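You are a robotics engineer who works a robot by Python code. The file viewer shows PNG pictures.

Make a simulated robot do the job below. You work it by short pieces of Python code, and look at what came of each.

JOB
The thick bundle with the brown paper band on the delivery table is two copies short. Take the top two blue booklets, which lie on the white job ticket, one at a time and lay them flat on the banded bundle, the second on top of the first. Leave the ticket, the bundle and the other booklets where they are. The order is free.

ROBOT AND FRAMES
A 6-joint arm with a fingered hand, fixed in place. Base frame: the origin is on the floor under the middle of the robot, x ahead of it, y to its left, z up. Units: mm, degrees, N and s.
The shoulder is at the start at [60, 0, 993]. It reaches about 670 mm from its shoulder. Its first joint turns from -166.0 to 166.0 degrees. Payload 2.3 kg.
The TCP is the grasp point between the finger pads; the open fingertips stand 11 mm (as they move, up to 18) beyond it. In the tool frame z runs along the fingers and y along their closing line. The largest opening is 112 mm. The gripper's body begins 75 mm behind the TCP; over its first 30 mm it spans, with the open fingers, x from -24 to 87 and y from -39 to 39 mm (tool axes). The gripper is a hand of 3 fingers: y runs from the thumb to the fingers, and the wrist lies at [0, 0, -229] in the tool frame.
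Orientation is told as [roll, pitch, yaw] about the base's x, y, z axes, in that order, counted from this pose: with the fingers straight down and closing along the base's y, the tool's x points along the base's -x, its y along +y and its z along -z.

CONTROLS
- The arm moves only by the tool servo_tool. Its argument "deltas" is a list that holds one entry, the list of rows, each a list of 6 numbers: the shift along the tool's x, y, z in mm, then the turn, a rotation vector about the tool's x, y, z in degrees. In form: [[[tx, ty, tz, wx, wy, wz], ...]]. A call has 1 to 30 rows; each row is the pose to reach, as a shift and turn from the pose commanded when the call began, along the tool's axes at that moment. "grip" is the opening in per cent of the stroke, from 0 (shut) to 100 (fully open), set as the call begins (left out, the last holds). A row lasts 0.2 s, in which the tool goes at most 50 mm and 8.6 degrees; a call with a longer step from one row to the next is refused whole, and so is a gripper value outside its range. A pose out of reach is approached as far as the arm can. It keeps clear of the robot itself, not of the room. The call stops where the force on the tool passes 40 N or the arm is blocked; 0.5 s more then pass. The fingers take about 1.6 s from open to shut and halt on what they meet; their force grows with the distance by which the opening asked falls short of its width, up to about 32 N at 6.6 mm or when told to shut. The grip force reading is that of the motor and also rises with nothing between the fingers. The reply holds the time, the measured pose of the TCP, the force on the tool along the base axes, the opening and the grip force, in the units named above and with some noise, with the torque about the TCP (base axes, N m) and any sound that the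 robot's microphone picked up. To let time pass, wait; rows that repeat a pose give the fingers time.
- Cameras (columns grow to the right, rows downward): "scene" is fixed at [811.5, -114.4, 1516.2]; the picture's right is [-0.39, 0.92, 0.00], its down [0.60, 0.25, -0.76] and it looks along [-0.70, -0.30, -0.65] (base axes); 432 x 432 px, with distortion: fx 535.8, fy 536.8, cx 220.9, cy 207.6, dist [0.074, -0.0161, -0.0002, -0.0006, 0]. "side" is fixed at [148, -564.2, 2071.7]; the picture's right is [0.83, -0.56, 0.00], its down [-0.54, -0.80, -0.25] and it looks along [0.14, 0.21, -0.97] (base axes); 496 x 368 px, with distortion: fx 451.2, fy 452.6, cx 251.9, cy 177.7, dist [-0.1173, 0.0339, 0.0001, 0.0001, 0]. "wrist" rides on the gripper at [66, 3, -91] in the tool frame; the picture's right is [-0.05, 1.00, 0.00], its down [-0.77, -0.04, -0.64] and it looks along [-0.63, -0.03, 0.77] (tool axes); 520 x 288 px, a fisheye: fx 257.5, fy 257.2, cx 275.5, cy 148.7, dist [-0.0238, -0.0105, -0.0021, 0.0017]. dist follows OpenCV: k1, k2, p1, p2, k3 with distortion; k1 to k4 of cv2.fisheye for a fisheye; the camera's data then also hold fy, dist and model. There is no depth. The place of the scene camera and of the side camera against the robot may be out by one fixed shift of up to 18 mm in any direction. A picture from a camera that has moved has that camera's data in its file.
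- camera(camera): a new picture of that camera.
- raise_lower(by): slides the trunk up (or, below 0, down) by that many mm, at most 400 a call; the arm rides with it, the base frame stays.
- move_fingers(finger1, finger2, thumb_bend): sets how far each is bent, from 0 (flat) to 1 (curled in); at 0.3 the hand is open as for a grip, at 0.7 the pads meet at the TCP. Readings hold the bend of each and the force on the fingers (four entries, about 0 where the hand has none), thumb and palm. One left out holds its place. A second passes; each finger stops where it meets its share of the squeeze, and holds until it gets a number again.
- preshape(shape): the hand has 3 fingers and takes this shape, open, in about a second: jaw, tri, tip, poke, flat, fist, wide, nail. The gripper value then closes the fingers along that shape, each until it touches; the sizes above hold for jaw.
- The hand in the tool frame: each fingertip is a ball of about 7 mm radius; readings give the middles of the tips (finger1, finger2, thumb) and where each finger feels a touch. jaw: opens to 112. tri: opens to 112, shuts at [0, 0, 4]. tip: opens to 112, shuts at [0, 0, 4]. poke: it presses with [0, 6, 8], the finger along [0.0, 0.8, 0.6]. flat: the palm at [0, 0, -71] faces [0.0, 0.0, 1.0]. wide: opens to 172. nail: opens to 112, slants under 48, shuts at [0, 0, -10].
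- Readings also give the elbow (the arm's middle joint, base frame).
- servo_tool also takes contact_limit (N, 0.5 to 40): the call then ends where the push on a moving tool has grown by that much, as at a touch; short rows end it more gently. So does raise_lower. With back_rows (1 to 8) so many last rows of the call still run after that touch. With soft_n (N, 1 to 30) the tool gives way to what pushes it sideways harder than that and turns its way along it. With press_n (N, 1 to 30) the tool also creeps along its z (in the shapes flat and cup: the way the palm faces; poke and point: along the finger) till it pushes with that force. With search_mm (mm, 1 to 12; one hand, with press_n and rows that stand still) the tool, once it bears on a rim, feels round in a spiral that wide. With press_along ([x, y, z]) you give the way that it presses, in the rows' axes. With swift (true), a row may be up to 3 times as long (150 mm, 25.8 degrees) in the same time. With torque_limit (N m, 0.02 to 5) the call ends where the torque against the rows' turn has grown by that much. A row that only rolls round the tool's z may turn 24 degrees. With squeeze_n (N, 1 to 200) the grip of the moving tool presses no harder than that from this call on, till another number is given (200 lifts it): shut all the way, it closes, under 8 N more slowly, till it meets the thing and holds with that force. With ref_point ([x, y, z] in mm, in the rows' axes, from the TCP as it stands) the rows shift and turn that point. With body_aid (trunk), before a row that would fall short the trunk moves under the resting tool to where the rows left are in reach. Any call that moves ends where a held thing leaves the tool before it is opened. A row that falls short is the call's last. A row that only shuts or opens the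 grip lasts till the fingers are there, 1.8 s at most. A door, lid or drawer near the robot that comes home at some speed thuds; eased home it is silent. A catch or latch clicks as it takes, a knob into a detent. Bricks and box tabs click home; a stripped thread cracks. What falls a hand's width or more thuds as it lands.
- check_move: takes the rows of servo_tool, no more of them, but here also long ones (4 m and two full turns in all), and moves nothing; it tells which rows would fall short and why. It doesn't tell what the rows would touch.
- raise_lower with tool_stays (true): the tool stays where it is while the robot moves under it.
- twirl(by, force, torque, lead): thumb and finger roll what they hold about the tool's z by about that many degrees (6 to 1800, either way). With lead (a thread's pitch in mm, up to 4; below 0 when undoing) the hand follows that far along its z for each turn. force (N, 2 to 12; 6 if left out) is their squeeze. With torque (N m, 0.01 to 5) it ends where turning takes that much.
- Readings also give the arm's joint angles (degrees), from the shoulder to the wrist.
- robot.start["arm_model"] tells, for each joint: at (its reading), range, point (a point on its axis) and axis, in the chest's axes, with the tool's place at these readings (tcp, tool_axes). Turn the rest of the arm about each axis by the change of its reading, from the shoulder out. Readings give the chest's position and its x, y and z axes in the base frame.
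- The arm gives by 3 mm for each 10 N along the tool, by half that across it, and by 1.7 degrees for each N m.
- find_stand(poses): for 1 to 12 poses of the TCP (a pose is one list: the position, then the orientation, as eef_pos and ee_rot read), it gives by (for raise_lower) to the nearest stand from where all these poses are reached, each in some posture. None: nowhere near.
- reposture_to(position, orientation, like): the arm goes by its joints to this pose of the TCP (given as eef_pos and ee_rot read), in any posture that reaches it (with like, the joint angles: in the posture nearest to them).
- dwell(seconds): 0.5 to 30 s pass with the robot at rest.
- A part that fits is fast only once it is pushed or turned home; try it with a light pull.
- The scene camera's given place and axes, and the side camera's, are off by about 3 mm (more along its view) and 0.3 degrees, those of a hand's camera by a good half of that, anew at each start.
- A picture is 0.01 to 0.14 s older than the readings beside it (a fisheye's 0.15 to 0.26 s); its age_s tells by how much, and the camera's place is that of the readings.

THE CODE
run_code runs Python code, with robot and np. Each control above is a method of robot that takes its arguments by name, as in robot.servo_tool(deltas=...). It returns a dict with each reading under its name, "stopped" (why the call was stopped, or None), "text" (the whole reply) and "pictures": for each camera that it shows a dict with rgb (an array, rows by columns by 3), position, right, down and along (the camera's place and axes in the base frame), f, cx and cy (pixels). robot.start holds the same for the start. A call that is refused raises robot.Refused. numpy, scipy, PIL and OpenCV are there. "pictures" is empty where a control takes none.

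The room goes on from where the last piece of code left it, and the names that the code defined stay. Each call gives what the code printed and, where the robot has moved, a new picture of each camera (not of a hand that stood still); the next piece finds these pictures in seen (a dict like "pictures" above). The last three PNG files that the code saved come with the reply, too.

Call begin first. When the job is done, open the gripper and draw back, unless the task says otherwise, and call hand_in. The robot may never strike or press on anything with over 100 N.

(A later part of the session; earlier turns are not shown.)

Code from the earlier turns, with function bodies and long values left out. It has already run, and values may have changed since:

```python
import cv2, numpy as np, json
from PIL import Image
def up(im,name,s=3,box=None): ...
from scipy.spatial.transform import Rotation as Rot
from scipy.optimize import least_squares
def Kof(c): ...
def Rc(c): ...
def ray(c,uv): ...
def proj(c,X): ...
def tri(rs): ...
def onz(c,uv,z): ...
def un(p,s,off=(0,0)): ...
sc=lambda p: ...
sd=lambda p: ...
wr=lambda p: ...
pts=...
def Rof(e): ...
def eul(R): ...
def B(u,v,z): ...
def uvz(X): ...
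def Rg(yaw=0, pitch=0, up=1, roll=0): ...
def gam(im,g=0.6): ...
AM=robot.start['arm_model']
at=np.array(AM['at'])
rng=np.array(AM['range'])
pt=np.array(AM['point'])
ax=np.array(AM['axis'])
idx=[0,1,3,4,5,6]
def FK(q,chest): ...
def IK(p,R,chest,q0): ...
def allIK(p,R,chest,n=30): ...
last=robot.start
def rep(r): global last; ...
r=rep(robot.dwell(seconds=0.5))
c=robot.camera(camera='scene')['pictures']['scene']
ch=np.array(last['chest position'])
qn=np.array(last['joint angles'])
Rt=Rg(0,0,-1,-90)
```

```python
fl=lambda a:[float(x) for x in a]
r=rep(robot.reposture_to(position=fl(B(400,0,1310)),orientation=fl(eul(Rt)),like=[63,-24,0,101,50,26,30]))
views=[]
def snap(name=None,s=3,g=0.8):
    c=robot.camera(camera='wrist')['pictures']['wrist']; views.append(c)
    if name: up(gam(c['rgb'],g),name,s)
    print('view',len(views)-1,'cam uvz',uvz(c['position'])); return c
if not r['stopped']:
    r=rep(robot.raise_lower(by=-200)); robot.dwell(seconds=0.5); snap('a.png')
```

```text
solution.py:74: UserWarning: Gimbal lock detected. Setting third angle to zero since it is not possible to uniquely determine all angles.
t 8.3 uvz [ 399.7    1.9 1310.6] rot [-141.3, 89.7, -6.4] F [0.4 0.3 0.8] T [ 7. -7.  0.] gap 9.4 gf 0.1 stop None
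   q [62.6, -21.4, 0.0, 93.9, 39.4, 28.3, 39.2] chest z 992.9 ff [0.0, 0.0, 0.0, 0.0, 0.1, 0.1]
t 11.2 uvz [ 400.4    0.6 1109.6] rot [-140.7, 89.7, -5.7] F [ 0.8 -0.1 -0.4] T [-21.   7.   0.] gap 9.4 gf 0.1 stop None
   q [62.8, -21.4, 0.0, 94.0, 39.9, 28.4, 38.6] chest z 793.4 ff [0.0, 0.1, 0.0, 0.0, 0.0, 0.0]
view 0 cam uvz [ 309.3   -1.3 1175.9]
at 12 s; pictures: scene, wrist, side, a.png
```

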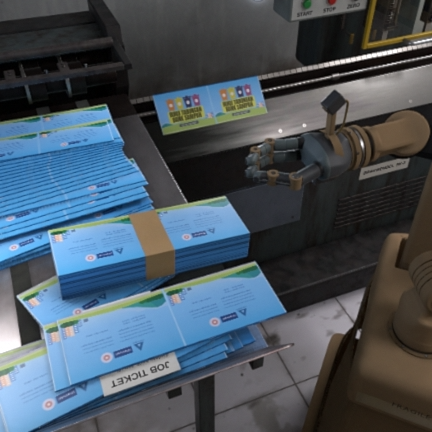

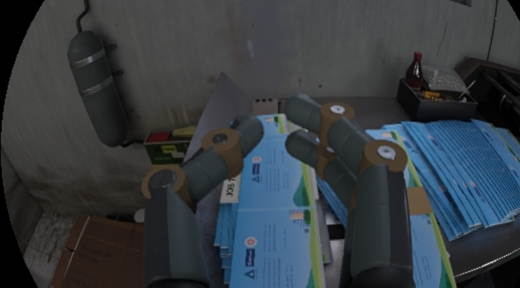

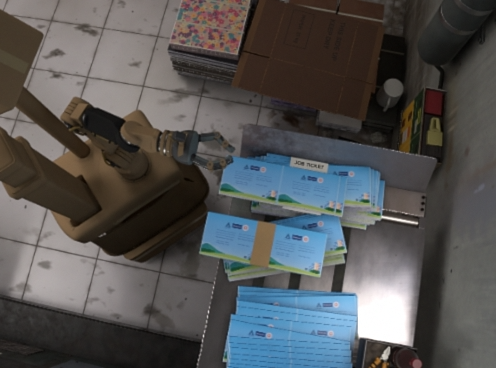

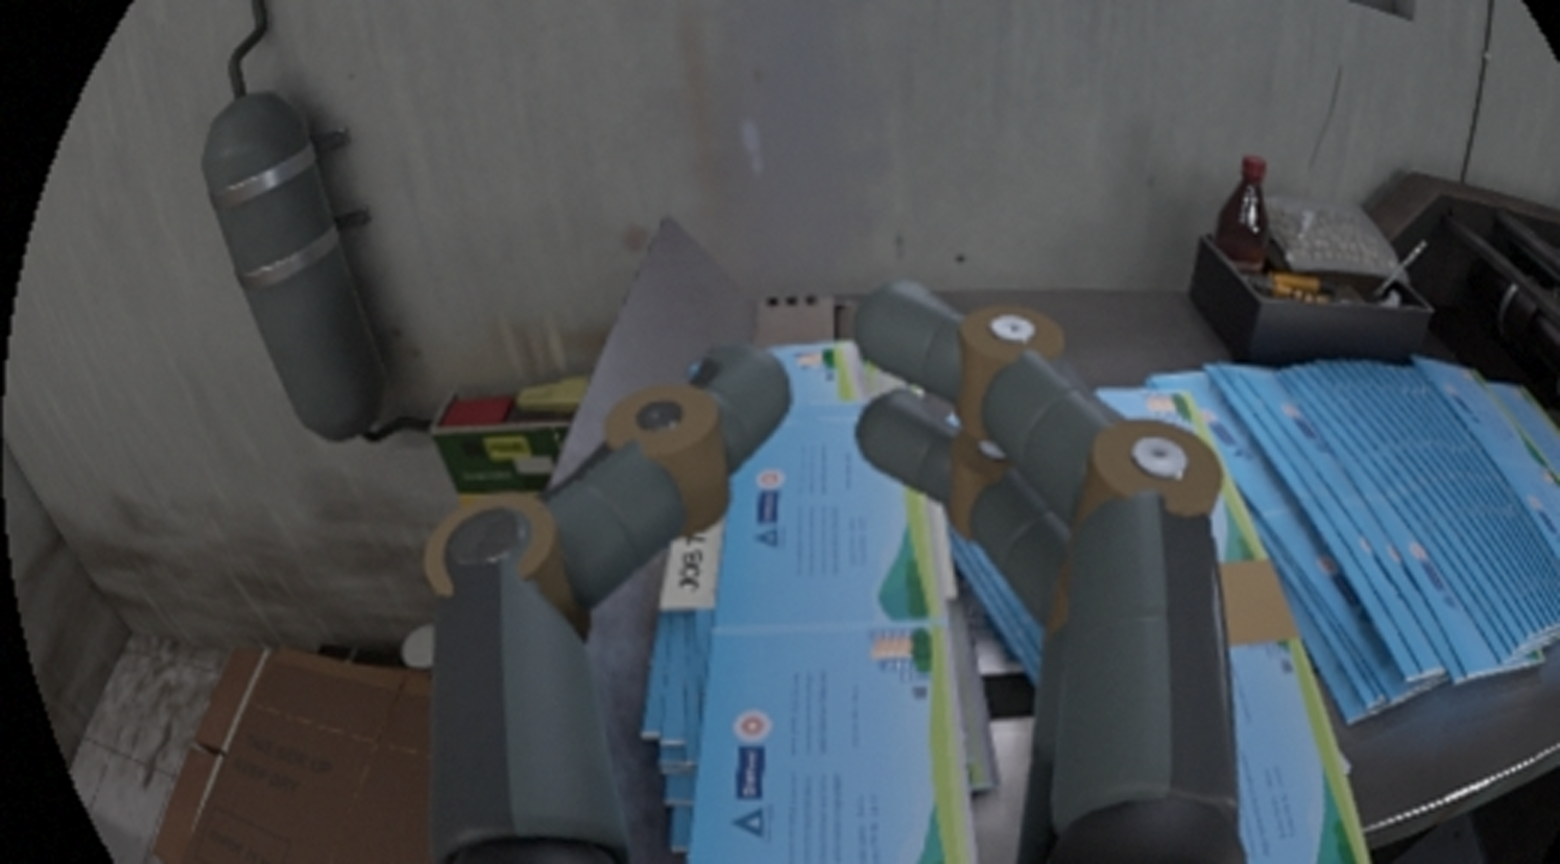

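```python
import warnings; warnings.filterwarnings('ignore')
def rows_to(p,R,step=20,astep=5,hold=0,frm=None):
    p0=np.array(last['eef_pos']);Rn=Rof(last['ee_rot'])
    if frm is not None: p0,Rn=frm
    d=Rn.T@(np.array(p)-p0); w=np.degrees(Rot.from_matrix(Rn.T@R).as_rotvec())
    n=int(max(1,np.ceil(np.linalg.norm(d)/step),np.ceil(np.linalg.norm(w)/astep)))
    rows=[fl(np.r_[d,w]*(i+1)/n) for i in range(n)]
    return rows+[rows[-1]]*hold
def go(p,R,step=20,astep=5,hold=0,check=False,**k):
    rows=rows_to(p,R,step,astep,hold)
    assert len(rows)<=30,len(rows)
    if check: print(robot.check_move(deltas=[rows])['text'])
    return rep(robot.servo_tool(deltas=[rows],**k))
def chk(p,R): print(robot.check_move(deltas=[rows_to(p,R)])['text'])
r=rep(robot.raise_lower(by=-130))
r=go(B(320,0,990),Rt,check=True,grip=100); rep(robot.dwell(seconds=0.6)); snap('a.png')
r=go(B(310,-160,990),Rt,check=True); rep(robot.dwell(seconds=0.6)); snap('b.png')
r=go(B(310,-80,960),Rt,check=True); rep(robot.dwell(seconds=0.6)); snap('c.png')
```

```text
t 13.8 uvz [401.1   0.3 980.6] rot [-142.9, 89.8, -8.0] F [ 0.4 -1.1  0.2] T [-28. -28.  30.] gap 9.4 gf 0.1 stop None
   q [62.7, -21.3, 0.0, 93.9, 39.6, 28.4, 38.9] chest z 663.2 ff [0.1, 0.2, 0.0, 0.0, 0.1, 0.0]
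every row is in reach
fingertips at the last pose, as now bent (base frame): [[221.0, -237.0, 1000.0], [221.0, -237.0, 980.0], [236.0, -219.0, 990.0]]
t 15.3 uvz [318.4  -1.1 988.7] rot [25.3, 89.8, 160.4] F [-0.1 -0.3  0.2] T [ 7.  7. 10.] gap 111.4 gf 0.1 stop None
   q [85.6, -35.7, 0.0, 98.5, 46.7, 55.7, 23.7] chest z 663.2 ff [0.0, 0.0, 0.0, 0.0, 0.0, 0.1]
t 15.9 uvz [318.5  -1.  988.8] rot [25.8, 89.9, 160.7] F [ 0.1  0.6 -0.6] T [-7. -7. 20.] gap 111.4 gf 0.0 stop None
   q [85.6, -35.7, 0.0, 98.5, 46.7, 55.7, 23.7] chest z 663.2 ff [0.0, 0.0, 0.0, 0.1, 0.0, 0.1]
view 1 cam uvz [ 228.6   -2.2 1056.4]
every row is in reach
fingertips at the last pose, as now bent (base frame): [[66.0, -380.0, 1001.0], [66.0, -380.0, 981.0], [155.0, -290.0, 991.0]]
t 18.6 uvz [ 310.3 -160.8  992.7] rot [110.4, 89.7, -114.3] F [-0.2 -0.8  0.4] T [ 0.  0. 20.] gap 111.4 gf 0.0 stop None
   q [123.6, -2.9, 0.0, 73.5, 57.6, 95.1, -9.3] chest z 663.2 ff [0.0, 0.0, 0.0, 0.1, 0.0, 0.1]
t 19.2 uvz [ 310.3 -160.4  992.3] rot [112.8, 89.8, -112.1] F [ 0.7 -0.6 -1.1] T [21. 21. 10.] gap 111.4 gf 0.1 stop None
   q [123.4, -3.0, 0.0, 73.5, 57.6, 94.9, -9.1] chest z 663.2 ff [0.1, 0.1, 0.1, 0.0, 0.0, 0.0]
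view 2 cam uvz [ 220.9 -162.1 1060.2]
every row is in reach
fingertips at the last pose, as now bent (base frame): [[122.0, -323.0, 969.0], [122.0, -323.0, 949.0], [212.0, -233.0, 959.0]]
t 20.6 uvz [310.6 -78.8 958.7] rot [141.8, 89.9, -83.2] F [-0.5  0.1 -0.4] T [  7.  -7. -30.] gap 111.4 gf 0.0 stop None
   q [116.2, -25.7, 0.0, 102.9, 61.0, 85.1, -11.2] chest z 663.2 ff [0.1, 0.0, 0.0, 0.0, 0.0, 0.0]
t 21.2 uvz [310.6 -79.3 958.6] rot [22.8, 89.9, 157.9] F [0.7 0.4 0.3] T [ 28.  14. -10.] gap 111.4 gf 0.0 stop None
   q [116.3, -25.4, 0.0, 102.6, 60.8, 85.4, -11.2] chest z 663.2 ff [0.1, 0.0, 0.0, 0.1, 0.0, 0.0]
view 3 cam uvz [ 219.8  -81.3 1025.7]
at 21 s; pictures: scene, wrist, side, a.png, b.png, c.png
```

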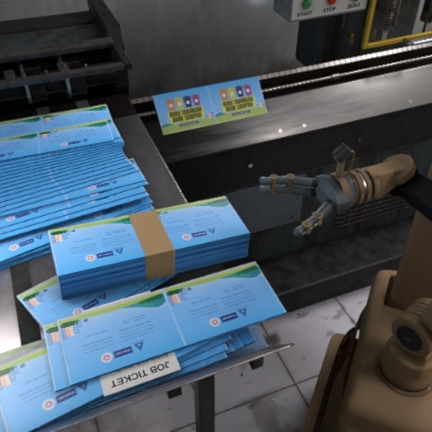

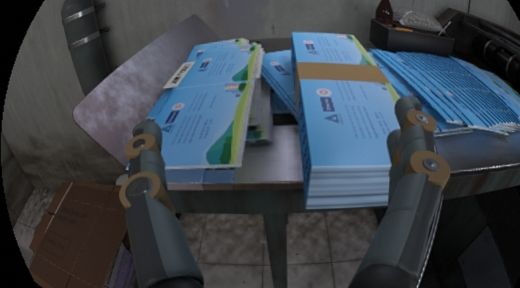

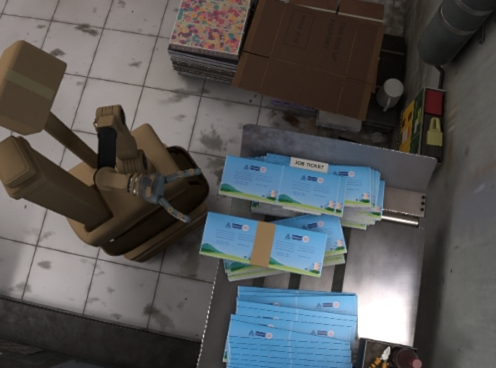

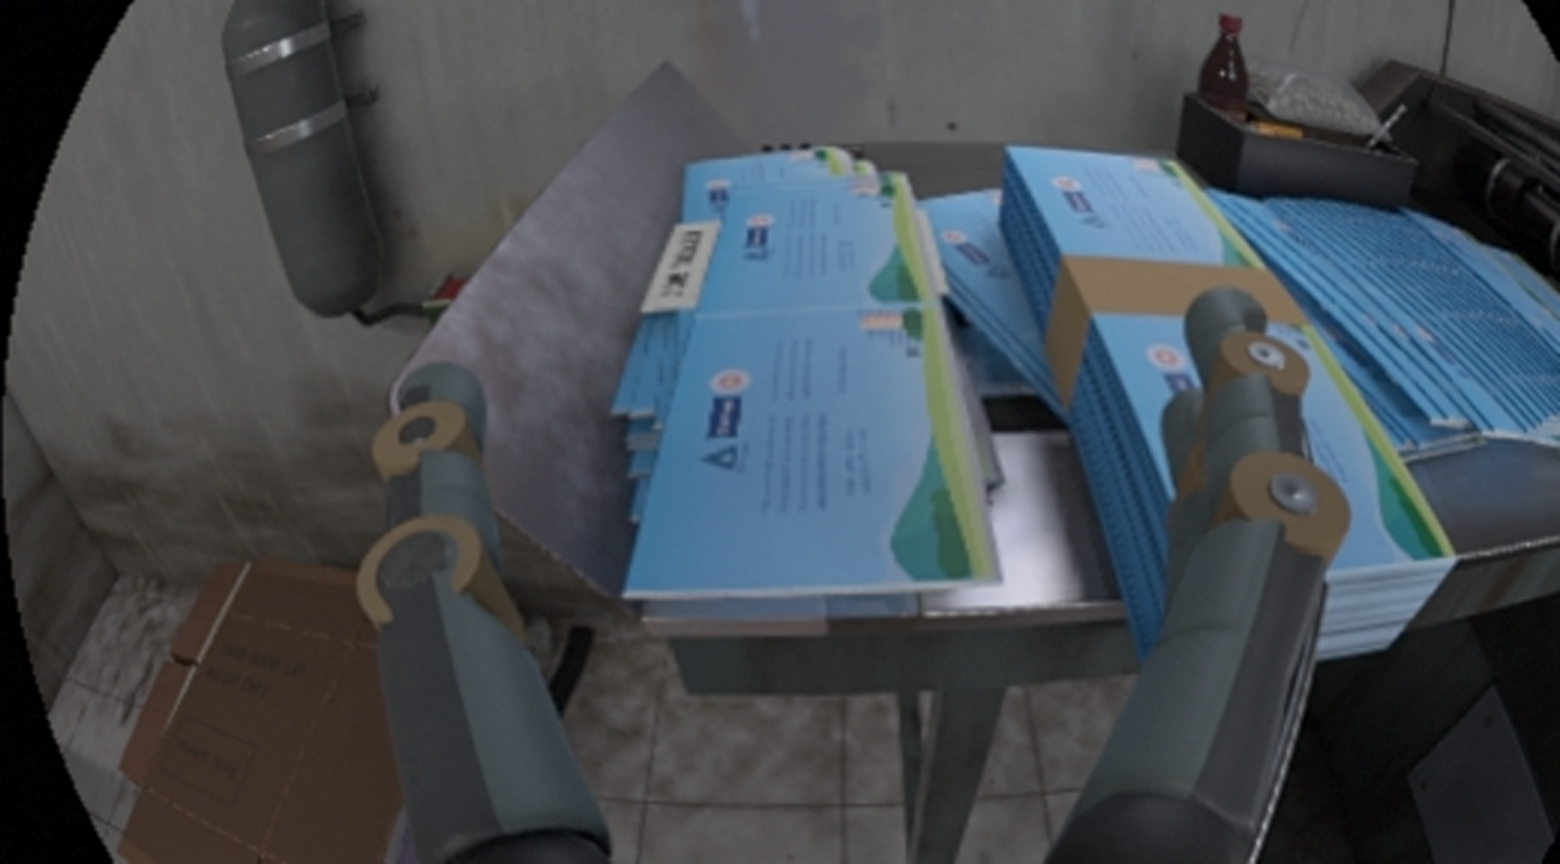

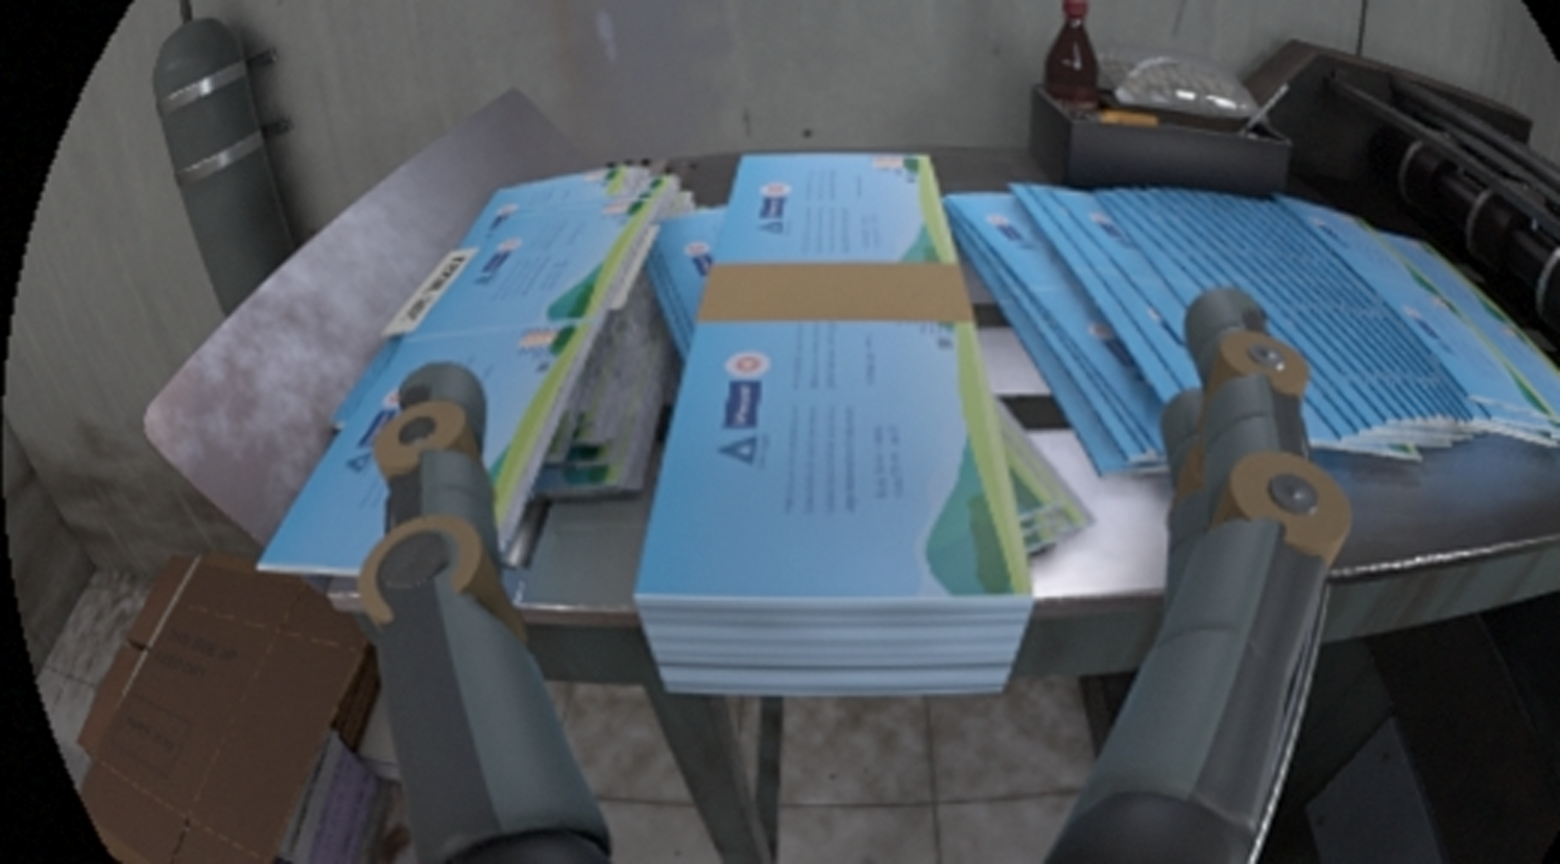

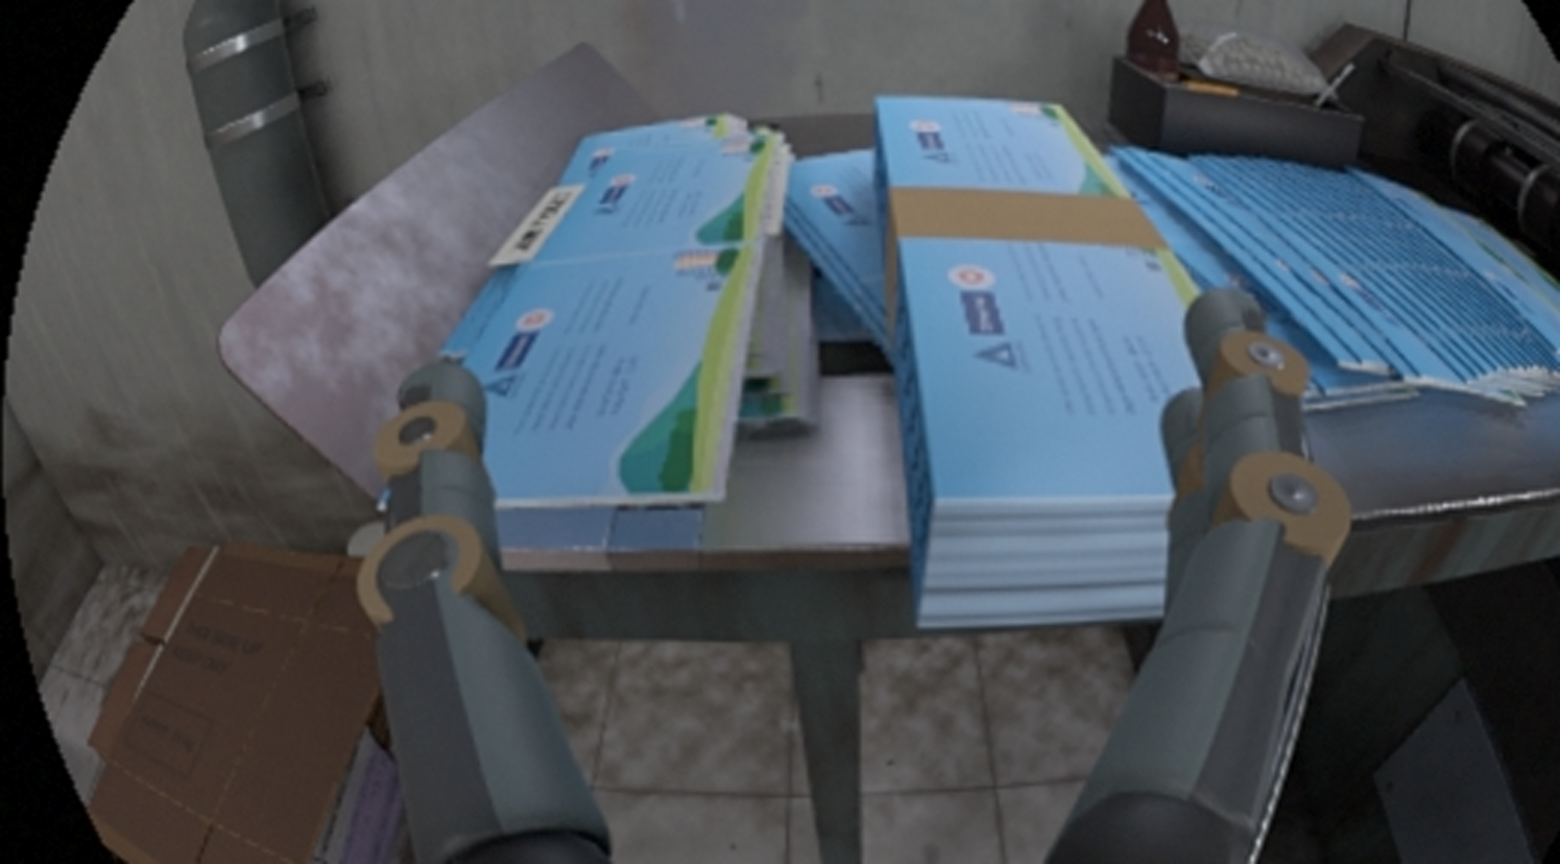

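```python
w=lambda i,p:ray(views[i],un(p,3))
pts2={'C':[w(1,(625,594)),w(2,(259,568))],'B':[w(1,(1000,579)),w(3,(724,495))],
'bC':[w(2,(637,596)),w(3,(935,499))],'bB':[w(1,(1456,557)),w(2,(1032,596))],
'bD':[w(1,(1006,146)),w(2,(742,154)),w(3,(876,96))],'bA':[w(1,(1177,160)),w(2,(930,155)),w(3,(1062,105))],
'bClow':[w(1,(1141,665)),w(2,(665,692)),w(3,(918,627))],
'tk1':[w(1,(641,312)),w(2,(386,334)),w(3,(490,266))],
'tableedge':[w(1,(918,612)),w(2,(522,601)),w(3,(700,546))],
'logo':[w(1,(730,382)),w(3,(535,319))]}
for k,v in pts2.items():
    X,e=tri(v); print(k,uvz(X),e, uvz(tri(pts[k][:2])[0]) if k in pts else '')
```

```text
C [369.9  65.2 885.8] [0.3, 0.3] [369.1  56.1 879.3]
B [374.2 -45.6 882.3] [0.0, 0.0] [369.6 -53.5 882.3]
bC [ 356.  -100.9  896.4] [0.6, 0.6] [ 353.8 -110.1  891.5]
bB [ 354.5 -211.6  893.6] [0.8, 0.8] [ 353.7 -220.6  889.9]
bD [ 670.8 -103.   918.9] [1.1, 2.3, 1.2] [ 669.9 -111.6  912.3]
bA [ 668.6 -215.5  915.5] [0.5, 1.5, 1.2] [ 669.2 -222.4  909.8]
bClow [359.8 -98.2 843.1] [3.7, 1.4, 2.7] 
tk1 [553.5  97.4 878. ] [0.9, 1.5, 1.0] [544.8  85.8 875.8]
tableedge [406.6 -25.9 828.6] [1.2, 1.8, 0.7] 
logo [476.2  43.4 885.8] [0.1, 0.1]
at 21 s; pictures: none, as the robot has not moved
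```

```python
Rp=Rg(0,0,-1)
r=go(B(330,10,960),Rt,check=True,grip=30)
r=go(B(330,10,960),Rp,astep=8,check=True)
chk(B(328,10,884),Rp)
r=go(B(328,10,915),Rp,step=10); rep(robot.dwell(seconds=0.6)); snap('a.png')
r=go(B(328,10,884),Rp,step=8,contact_limit=5); r=rep(robot.dwell(seconds=0.6)); snap('b.png'); print(r['fingertips'])
```

```text
every row is in reach
fingertips at the last pose, as now bent (base frame): [[199.0, -273.0, 970.0], [199.0, -273.0, 950.0], [289.0, -184.0, 961.0]]
t 22.9 uvz [330.7   9.4 960.5] rot [64.0, 90.0, -161.1] F [-0.1  0.2 -0.3] T [ 0.  0. 20.] gap 36.2 gf 0.0 stop None
   q [72.9, -38.5, 0.0, 108.7, 47.2, 39.3, 27.4] chest z 663.2 ff [0.0, 0.0, 0.0, 0.0, 0.0, 0.0]
every row is in reach
fingertips at the last pose, as now bent (base frame): [[237.0, -236.0, 936.0], [251.0, -221.0, 936.0], [243.0, -228.0, 987.0]]
t 25.7 uvz [327.7  10.6 960.8] rot [-90.0, -0.1, 45.3] F [-0.1  0.9  0.6] T [21.  7. 20.] gap 32.3 gf 0.1 stop None
   q [73.6, -39.0, 0.0, 109.0, 47.6, 40.3, 117.0] chest z 663.2 ff [0.1, 0.0, 0.0, 0.0, 0.1, 0.0]
every row is in reach
fingertips at the last pose, as now bent (base frame): [[237.0, -236.0, 860.0], [250.0, -221.0, 860.0], [243.0, -228.0, 907.0]]
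t 27.3 uvz [327.7  11.2 914.4] rot [-89.9, -0.3, 44.7] F [ 0.6 -1.  -0.3] T [-14.  -0. -10.] gap 31.9 gf 0.0 stop None
   q [72.1, -43.8, 0.0, 124.1, 62.6, 33.1, 103.1] chest z 663.2 ff [0.1, 0.0, 0.0, 0.0, 0.0, 0.0]
t 27.9 uvz [327.7  11.1 914.3] rot [-89.8, -0.3, 44.7] F [0.4 0.3 0.3] T [ -7.  -7. -20.] gap 31.9 gf 0.0 stop None
   q [72.1, -43.8, 0.0, 124.0, 62.5, 33.1, 103.1] chest z 663.2 ff [0.1, 0.0, 0.0, 0.0, 0.1, 0.1]
view 4 cam uvz [239.1 -53.2 910.8]
t 29.9 uvz [329.1   7.9 885.7] rot [-90.4, 0.4, 45.3] F [ 0.8  0.8 -0.4] T [-64.  49.  30.] gap 31.9 gf 0.1 stop None
   q [74.7, -45.4, 0.0, 133.3, 78.2, 34.7, 84.3] chest z 663.2 ff [0.1, 0.1, 0.1, 0.0, 0.0, 0.0]
t 30.5 uvz [329.1   7.9 885.7] rot [-90.4, 0.4, 45.3] F [-0.8 -0.4  0. ] T [-14.  14.   0.] gap 31.9 gf 0.0 stop None
   q [74.7, -45.4, 0.0, 133.3, 78.2, 34.7, 84.3] chest z 663.2 ff [0.0, 0.1, 0.1, 0.0, 0.0, 0.1]
view 5 cam uvz [238.4 -55.6 881.5]
[[9.8, 23.1, 5.1], [-9.4, 22.2, 4.3], [-0.1, -23.9, 4.1]]
at 31 s; pictures: scene, wrist, side, a.png, b.png
```

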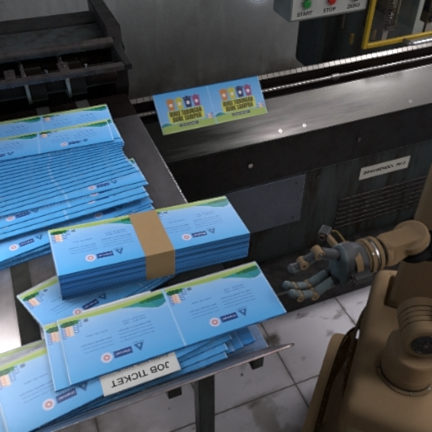

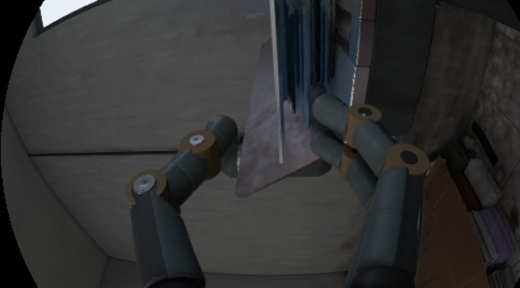

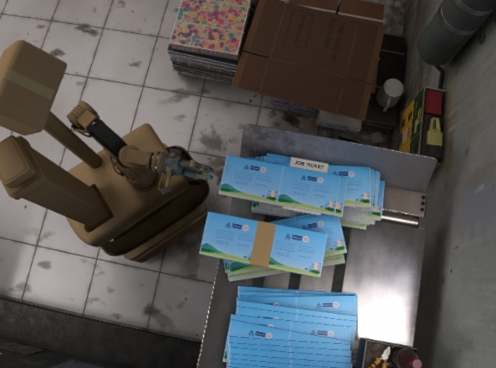

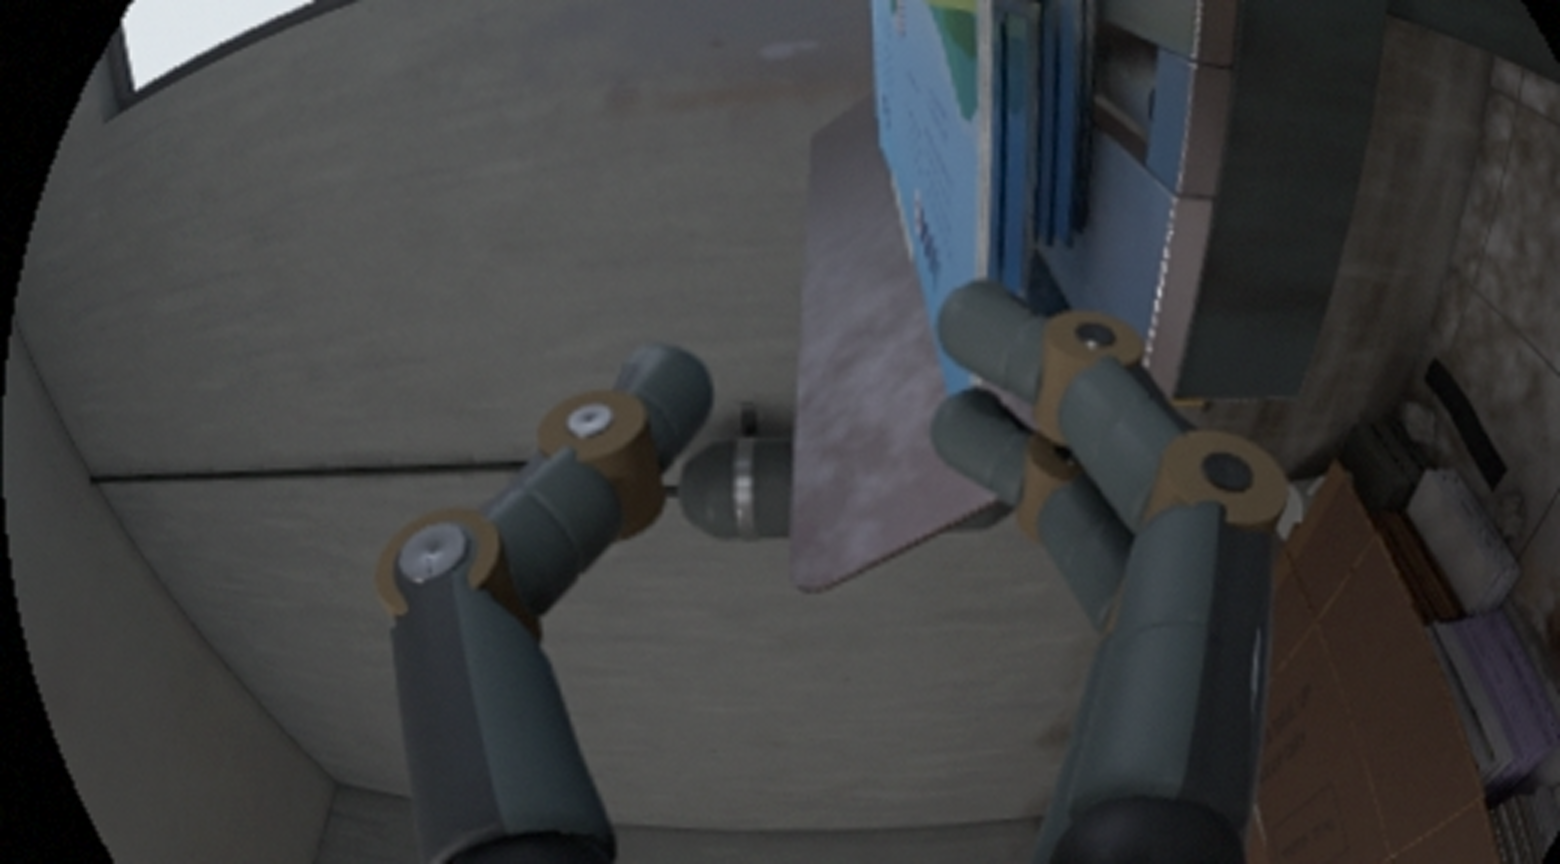

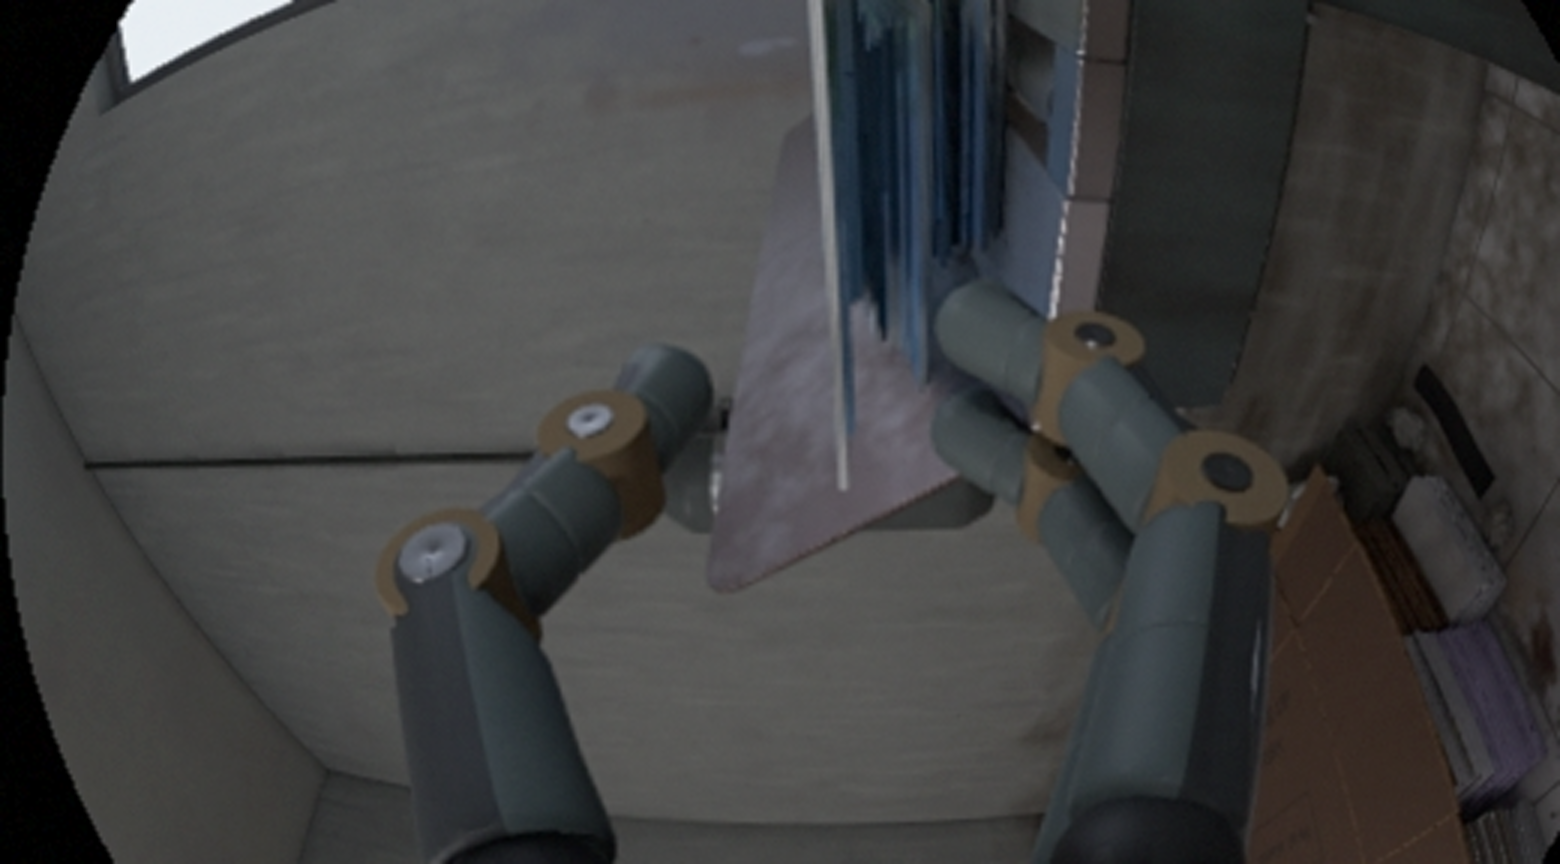

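```python
def tips(r=None):
    r=r or last; R=Rof(r['ee_rot']); return np.array(r['eef_pos'])+np.array(r['fingertips'])@R.T
def overlay(c,name,s=6,box=(190,0,400,200),P3=(),lines=(),g=0.6,tp=None):
    im=gam(c['rgb'],g)[box[1]:box[3],box[0]:box[2]]
    im=cv2.resize(im,None,fx=s,fy=s,interpolation=cv2.INTER_CUBIC)
    f=lambda uv:((uv-np.array(box[:2])+.5)*s-.5)
    for X in P3:
        q=f(proj(c,X)[0]); cv2.circle(im,tuple(int(a) for a in q),3,(255,0,0),-1)
    for a,b in lines:
        q=f(proj(c,np.linspace(a,b,30))); cv2.polylines(im,[q.astype(np.int32)],False,(255,255,0),1)
    if tp is not None:
        for X in tp:
            q=f(proj(c,X)[0]); rr=7/np.linalg.norm(X-c['position'])*c['f']*s
            cv2.circle(im,tuple(int(a) for a in q),int(rr),(255,0,0),1)
    Image.fromarray(im).save(name)
overlay(views[5],'a.png',tp=tips(),lines=[(B(369.9,65.2,885.8),B(374.2,-45.6,882.3))])
overlay(views[4],'b.png',lines=[(B(369.9,65.2,885.8),B(374.2,-45.6,882.3))])
for rs in ([w(1,(625,594)),w(2,(259,568)),w(5,(838,490))],[w(1,(625,594)),w(5,(838,490))]):
    X,e=tri(rs);print(uvz(X),e)
for p in [(850,435),(857,435),(838,490),(848,490)]:
    o,d=w(5,p); o=uvz(o);d=uvz(d); print(p,o+d*(66-o[1])/d[1])
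```

```text
[370.4  66.  884.9] [0.6, 0.6, 0.7]
[369.8  65.8 884.8] [0.5, 0.5]
(850, 435) [389.5  66.  881.6]
(857, 435) [389.4  66.  879.8]
(838, 490) [369.3  66.  884.7]
(848, 490) [369.2  66.  882.4]
at 31 s; pictures: a.png, b.png
```

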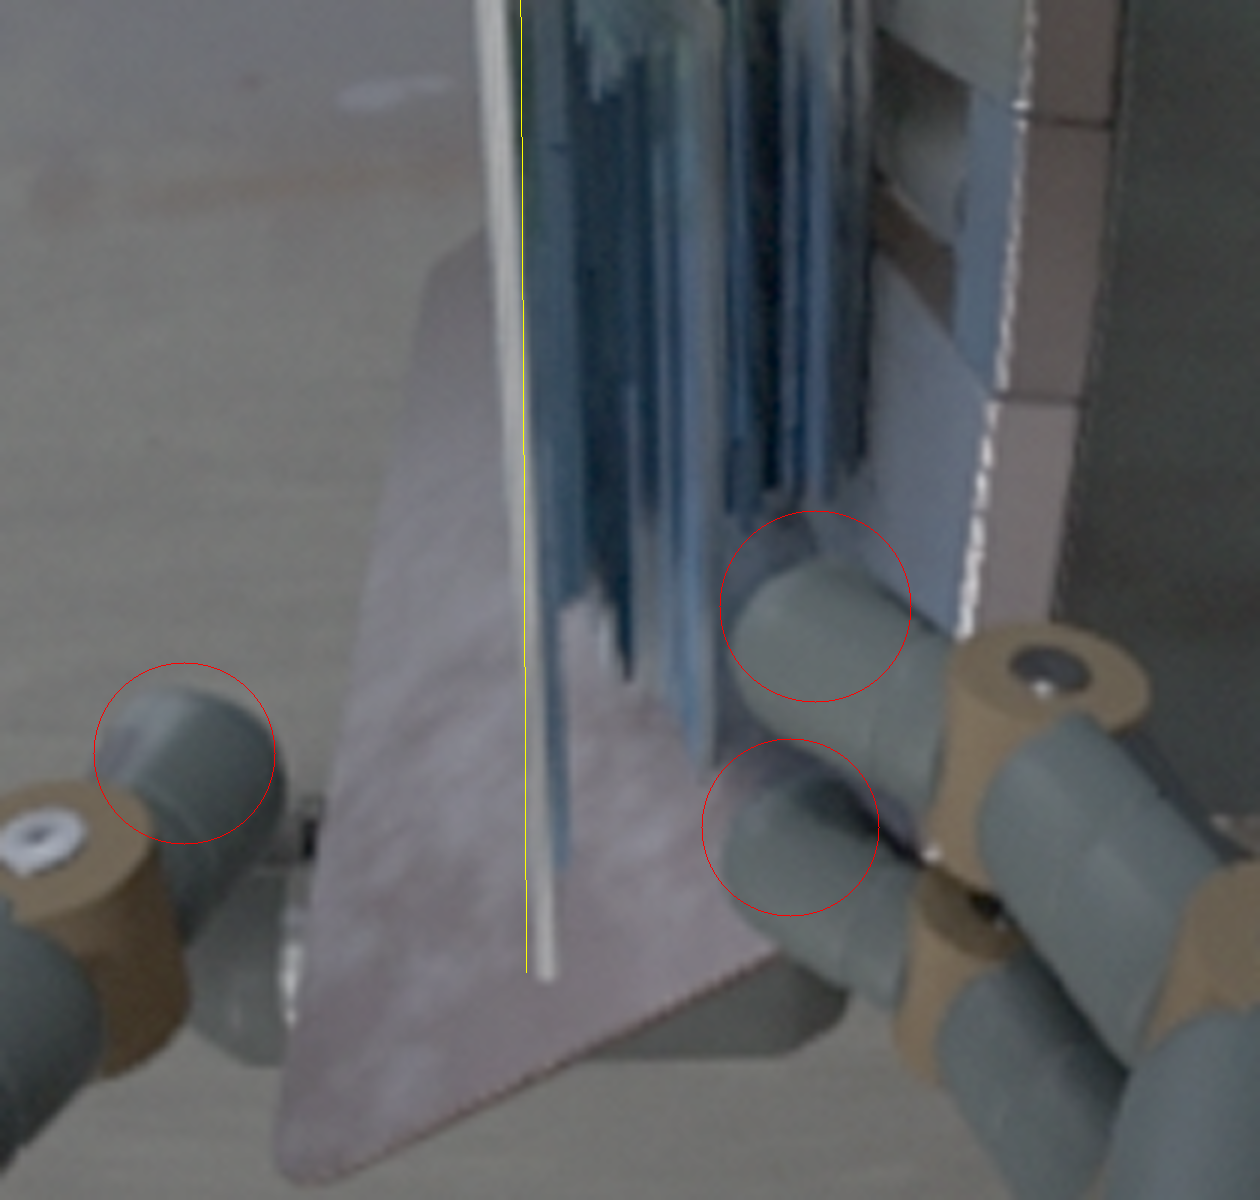

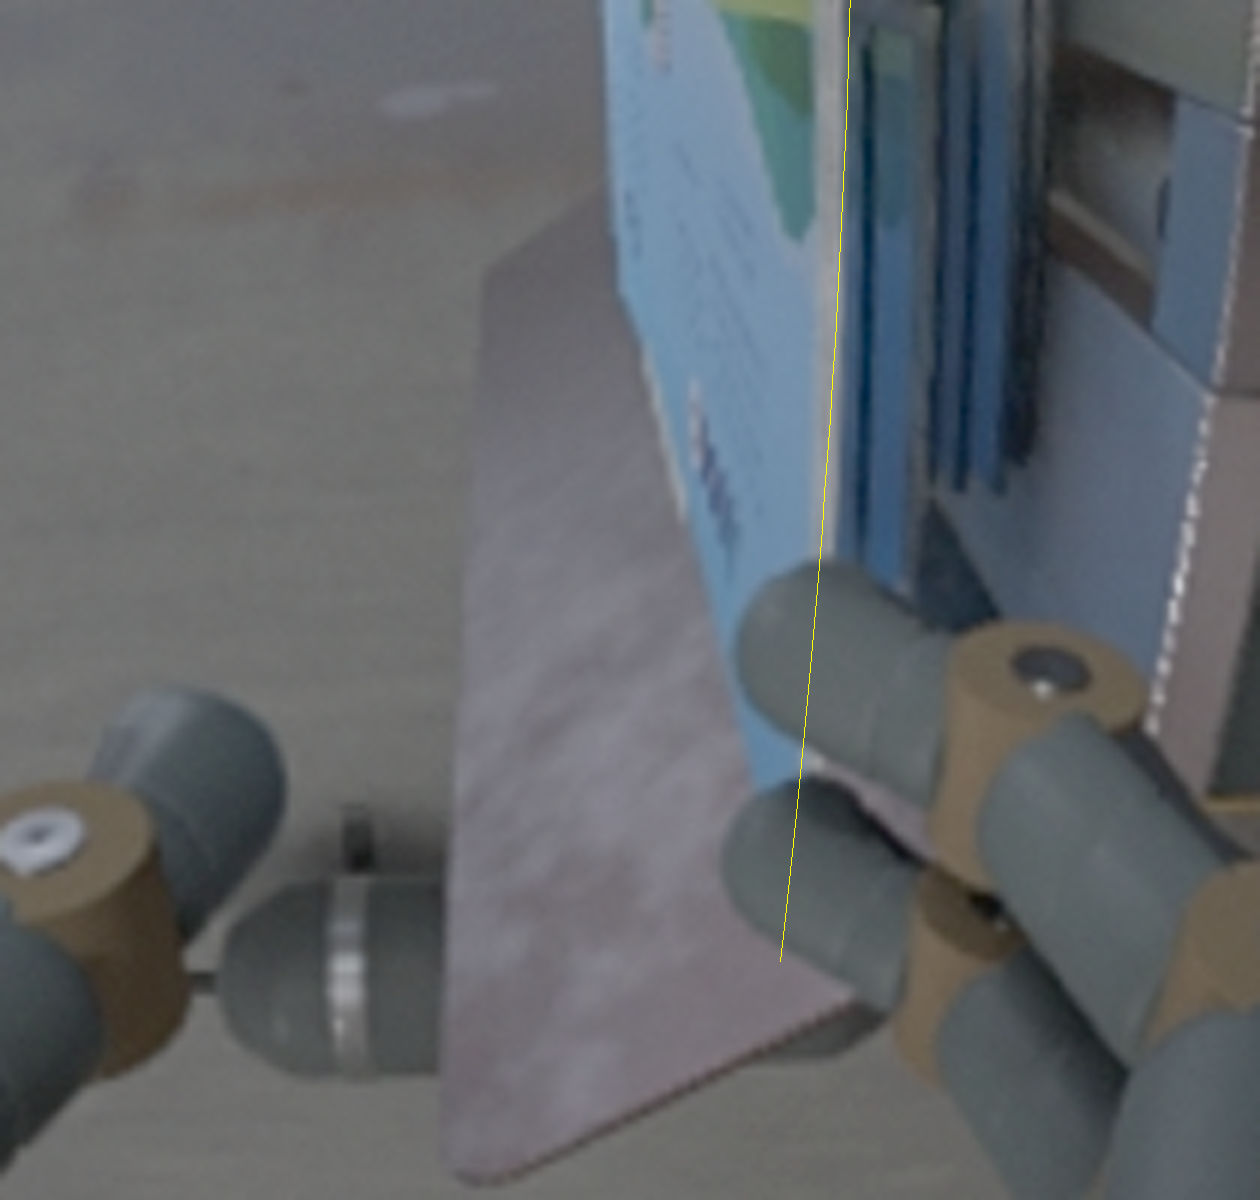

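```python
def settle(p,R,n=2,tol=0.8,**k):
    for i in range(n):
        rep_=robot.dwell(seconds=0.5); globals()['last']=rep_
        if np.linalg.norm(np.array(last['eef_pos'])-p)<tol: break
        go(p,R,step=5,**k)
    return last
r=go(B(360,10,884.5),Rp,step=6,contact_limit=4,grip=22)
settle(B(360,10,884.5),Rp)
r=go(B(376,10,884.5),Rp,step=3,contact_limit=3)
settle(B(376,10,884.5),Rp)
r=rep(robot.dwell(seconds=1)); print(r['text']); c=snap(); print(uvz(tips()))
overlay(c,'a.png',s=5,box=(170,0,420,220))
up(robot.camera(camera='scene')['pictures']['scene']['rgb'],'b.png',8,(220,220,360,350))
up(robot.camera(camera='side')['pictures']['side']['rgb'],'c.png',10,(170,130,280,220))
```

```text
t 31.5 uvz [340.5   8.8 882.7] rot [-90.0, 0.1, 45.1] F [-0.1 -0.6  0.8] T [ 21.  35. -10.] gap 24.5 gf 0.0 stop None
   q [70.6, -42.6, 0.0, 132.3, 81.8, 29.9, 82.9] chest z 663.2 ff [0.1, 0.0, 0.0, 0.0, 0.1, 0.1]
t 32.2 uvz [340.5   8.8 882.6] rot [-90.0, 0.1, 45.1] F [-0.9 -0.2 -0.1] T [  7.  -7. -30.] gap 24.4 gf 0.0 stop None
   q [70.6, -42.6, 0.0, 132.3, 81.8, 29.9, 82.9] chest z 663.2 ff [0.1, 0.1, 0.0, 0.1, 0.0, 0.0]
t 33.0 uvz [340.5   8.8 882.6] rot [-90.0, 0.1, 45.1] F [-1.   0.1 -0.4] T [-28.  -0. -20.] gap 24.4 gf 0.0 stop None
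   q [70.6, -42.6, 0.0, 132.3, 81.7, 29.9, 82.9] chest z 663.2 ff [0.0, 0.1, 0.0, 0.0, 0.0, 0.0]
t 33.4 uvz [340.5   8.8 882.6] rot [-90.0, 0.1, 45.1] F [-1.1  0.4  0.6] T [ -7.  21. -20.] gap 24.4 gf 0.0 stop None
   q [70.6, -42.6, 0.0, 132.3, 81.7, 29.9, 82.9] chest z 663.2 ff [0.1, 0.1, 0.0, 0.0, 0.0, 0.0]
t 34.2 uvz [340.5   8.8 882.6] rot [-90.0, 0.1, 45.1] F [ 1.1 -1.3  0.3] T [ -0. -28. -20.] gap 24.4 gf 0.1 stop None
   q [70.6, -42.6, 0.0, 132.3, 81.7, 29.9, 82.9] chest z 663.2 ff [0.0, 0.0, 0.1, 0.1, 0.0, 0.0]
t 35.0 uvz [340.5   8.8 882.6] rot [-90.0, 0.1, 45.1] F [-0.6 -0.2 -0.2] T [-28.  14.   0.] gap 24.4 gf 0.0 stop None
   q [70.6, -42.6, 0.0, 132.3, 81.7, 29.9, 82.9] chest z 663.2 ff [0.0, 0.0, 0.0, 0.0, 0.0, 0.0]
t 36.0 uvz [340.5   8.8 882.6] rot [-90.0, 0.1, 45.1] F [-0.4 -0.6  0.3] T [  7.  -7. -20.] gap 24.4 gf 0.0 stop None
   q [70.6, -42.6, 0.0, 132.3, 81.7, 29.9, 82.9] chest z 663.2 ff [0.0, 0.0, 0.1, 0.0, 0.1, 0.0]
t: 36.0
eef_pos: [247.0, -234.5, 882.6]
ee_rot: [-90.0, 0.1, 45.1]
wrist_force: [-0.7, -0.2, 0.3]
mean force: [0.06, 0.17, -0.26]
wrist_torque: [0.0, -0.01, -0.02]
finger_gap: 24.4
grasp_force: 0.0
shape: jaw
bend: [0.61, 0.61, 0.61]
finger forces: [0.0, 0.0, 0.1, 0.0, 0.1, 0.0]
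fingertips: [[10.5, 18.8, 5.4], [-10.2, 19.2, 4.1], [-0.6, -20.2, 2.7]]
joint angles: [70.6, -42.6, 0.0, 132.3, 81.7, 29.9, 82.9]
elbow: [16.2, 126.5, 851.6]
trunk travel left (down, up): [-18.0, 572.0]
chest position: [-0.1, 1.0, 663.2]
chest axes: [[1.0, 0.0, 0.0012], [0.0, 1.0, -0.0012], [-0.0012, 0.0012, 1.0]]
view 6 cam uvz [249.5 -55.6 881.6]
[[345.9  -1.7 863.8]
 [344.6  19.  863.4]
 [343.2   9.5 902.8]]
at 36 s; pictures: scene, wrist, side, a.png, b.png, c.png
```

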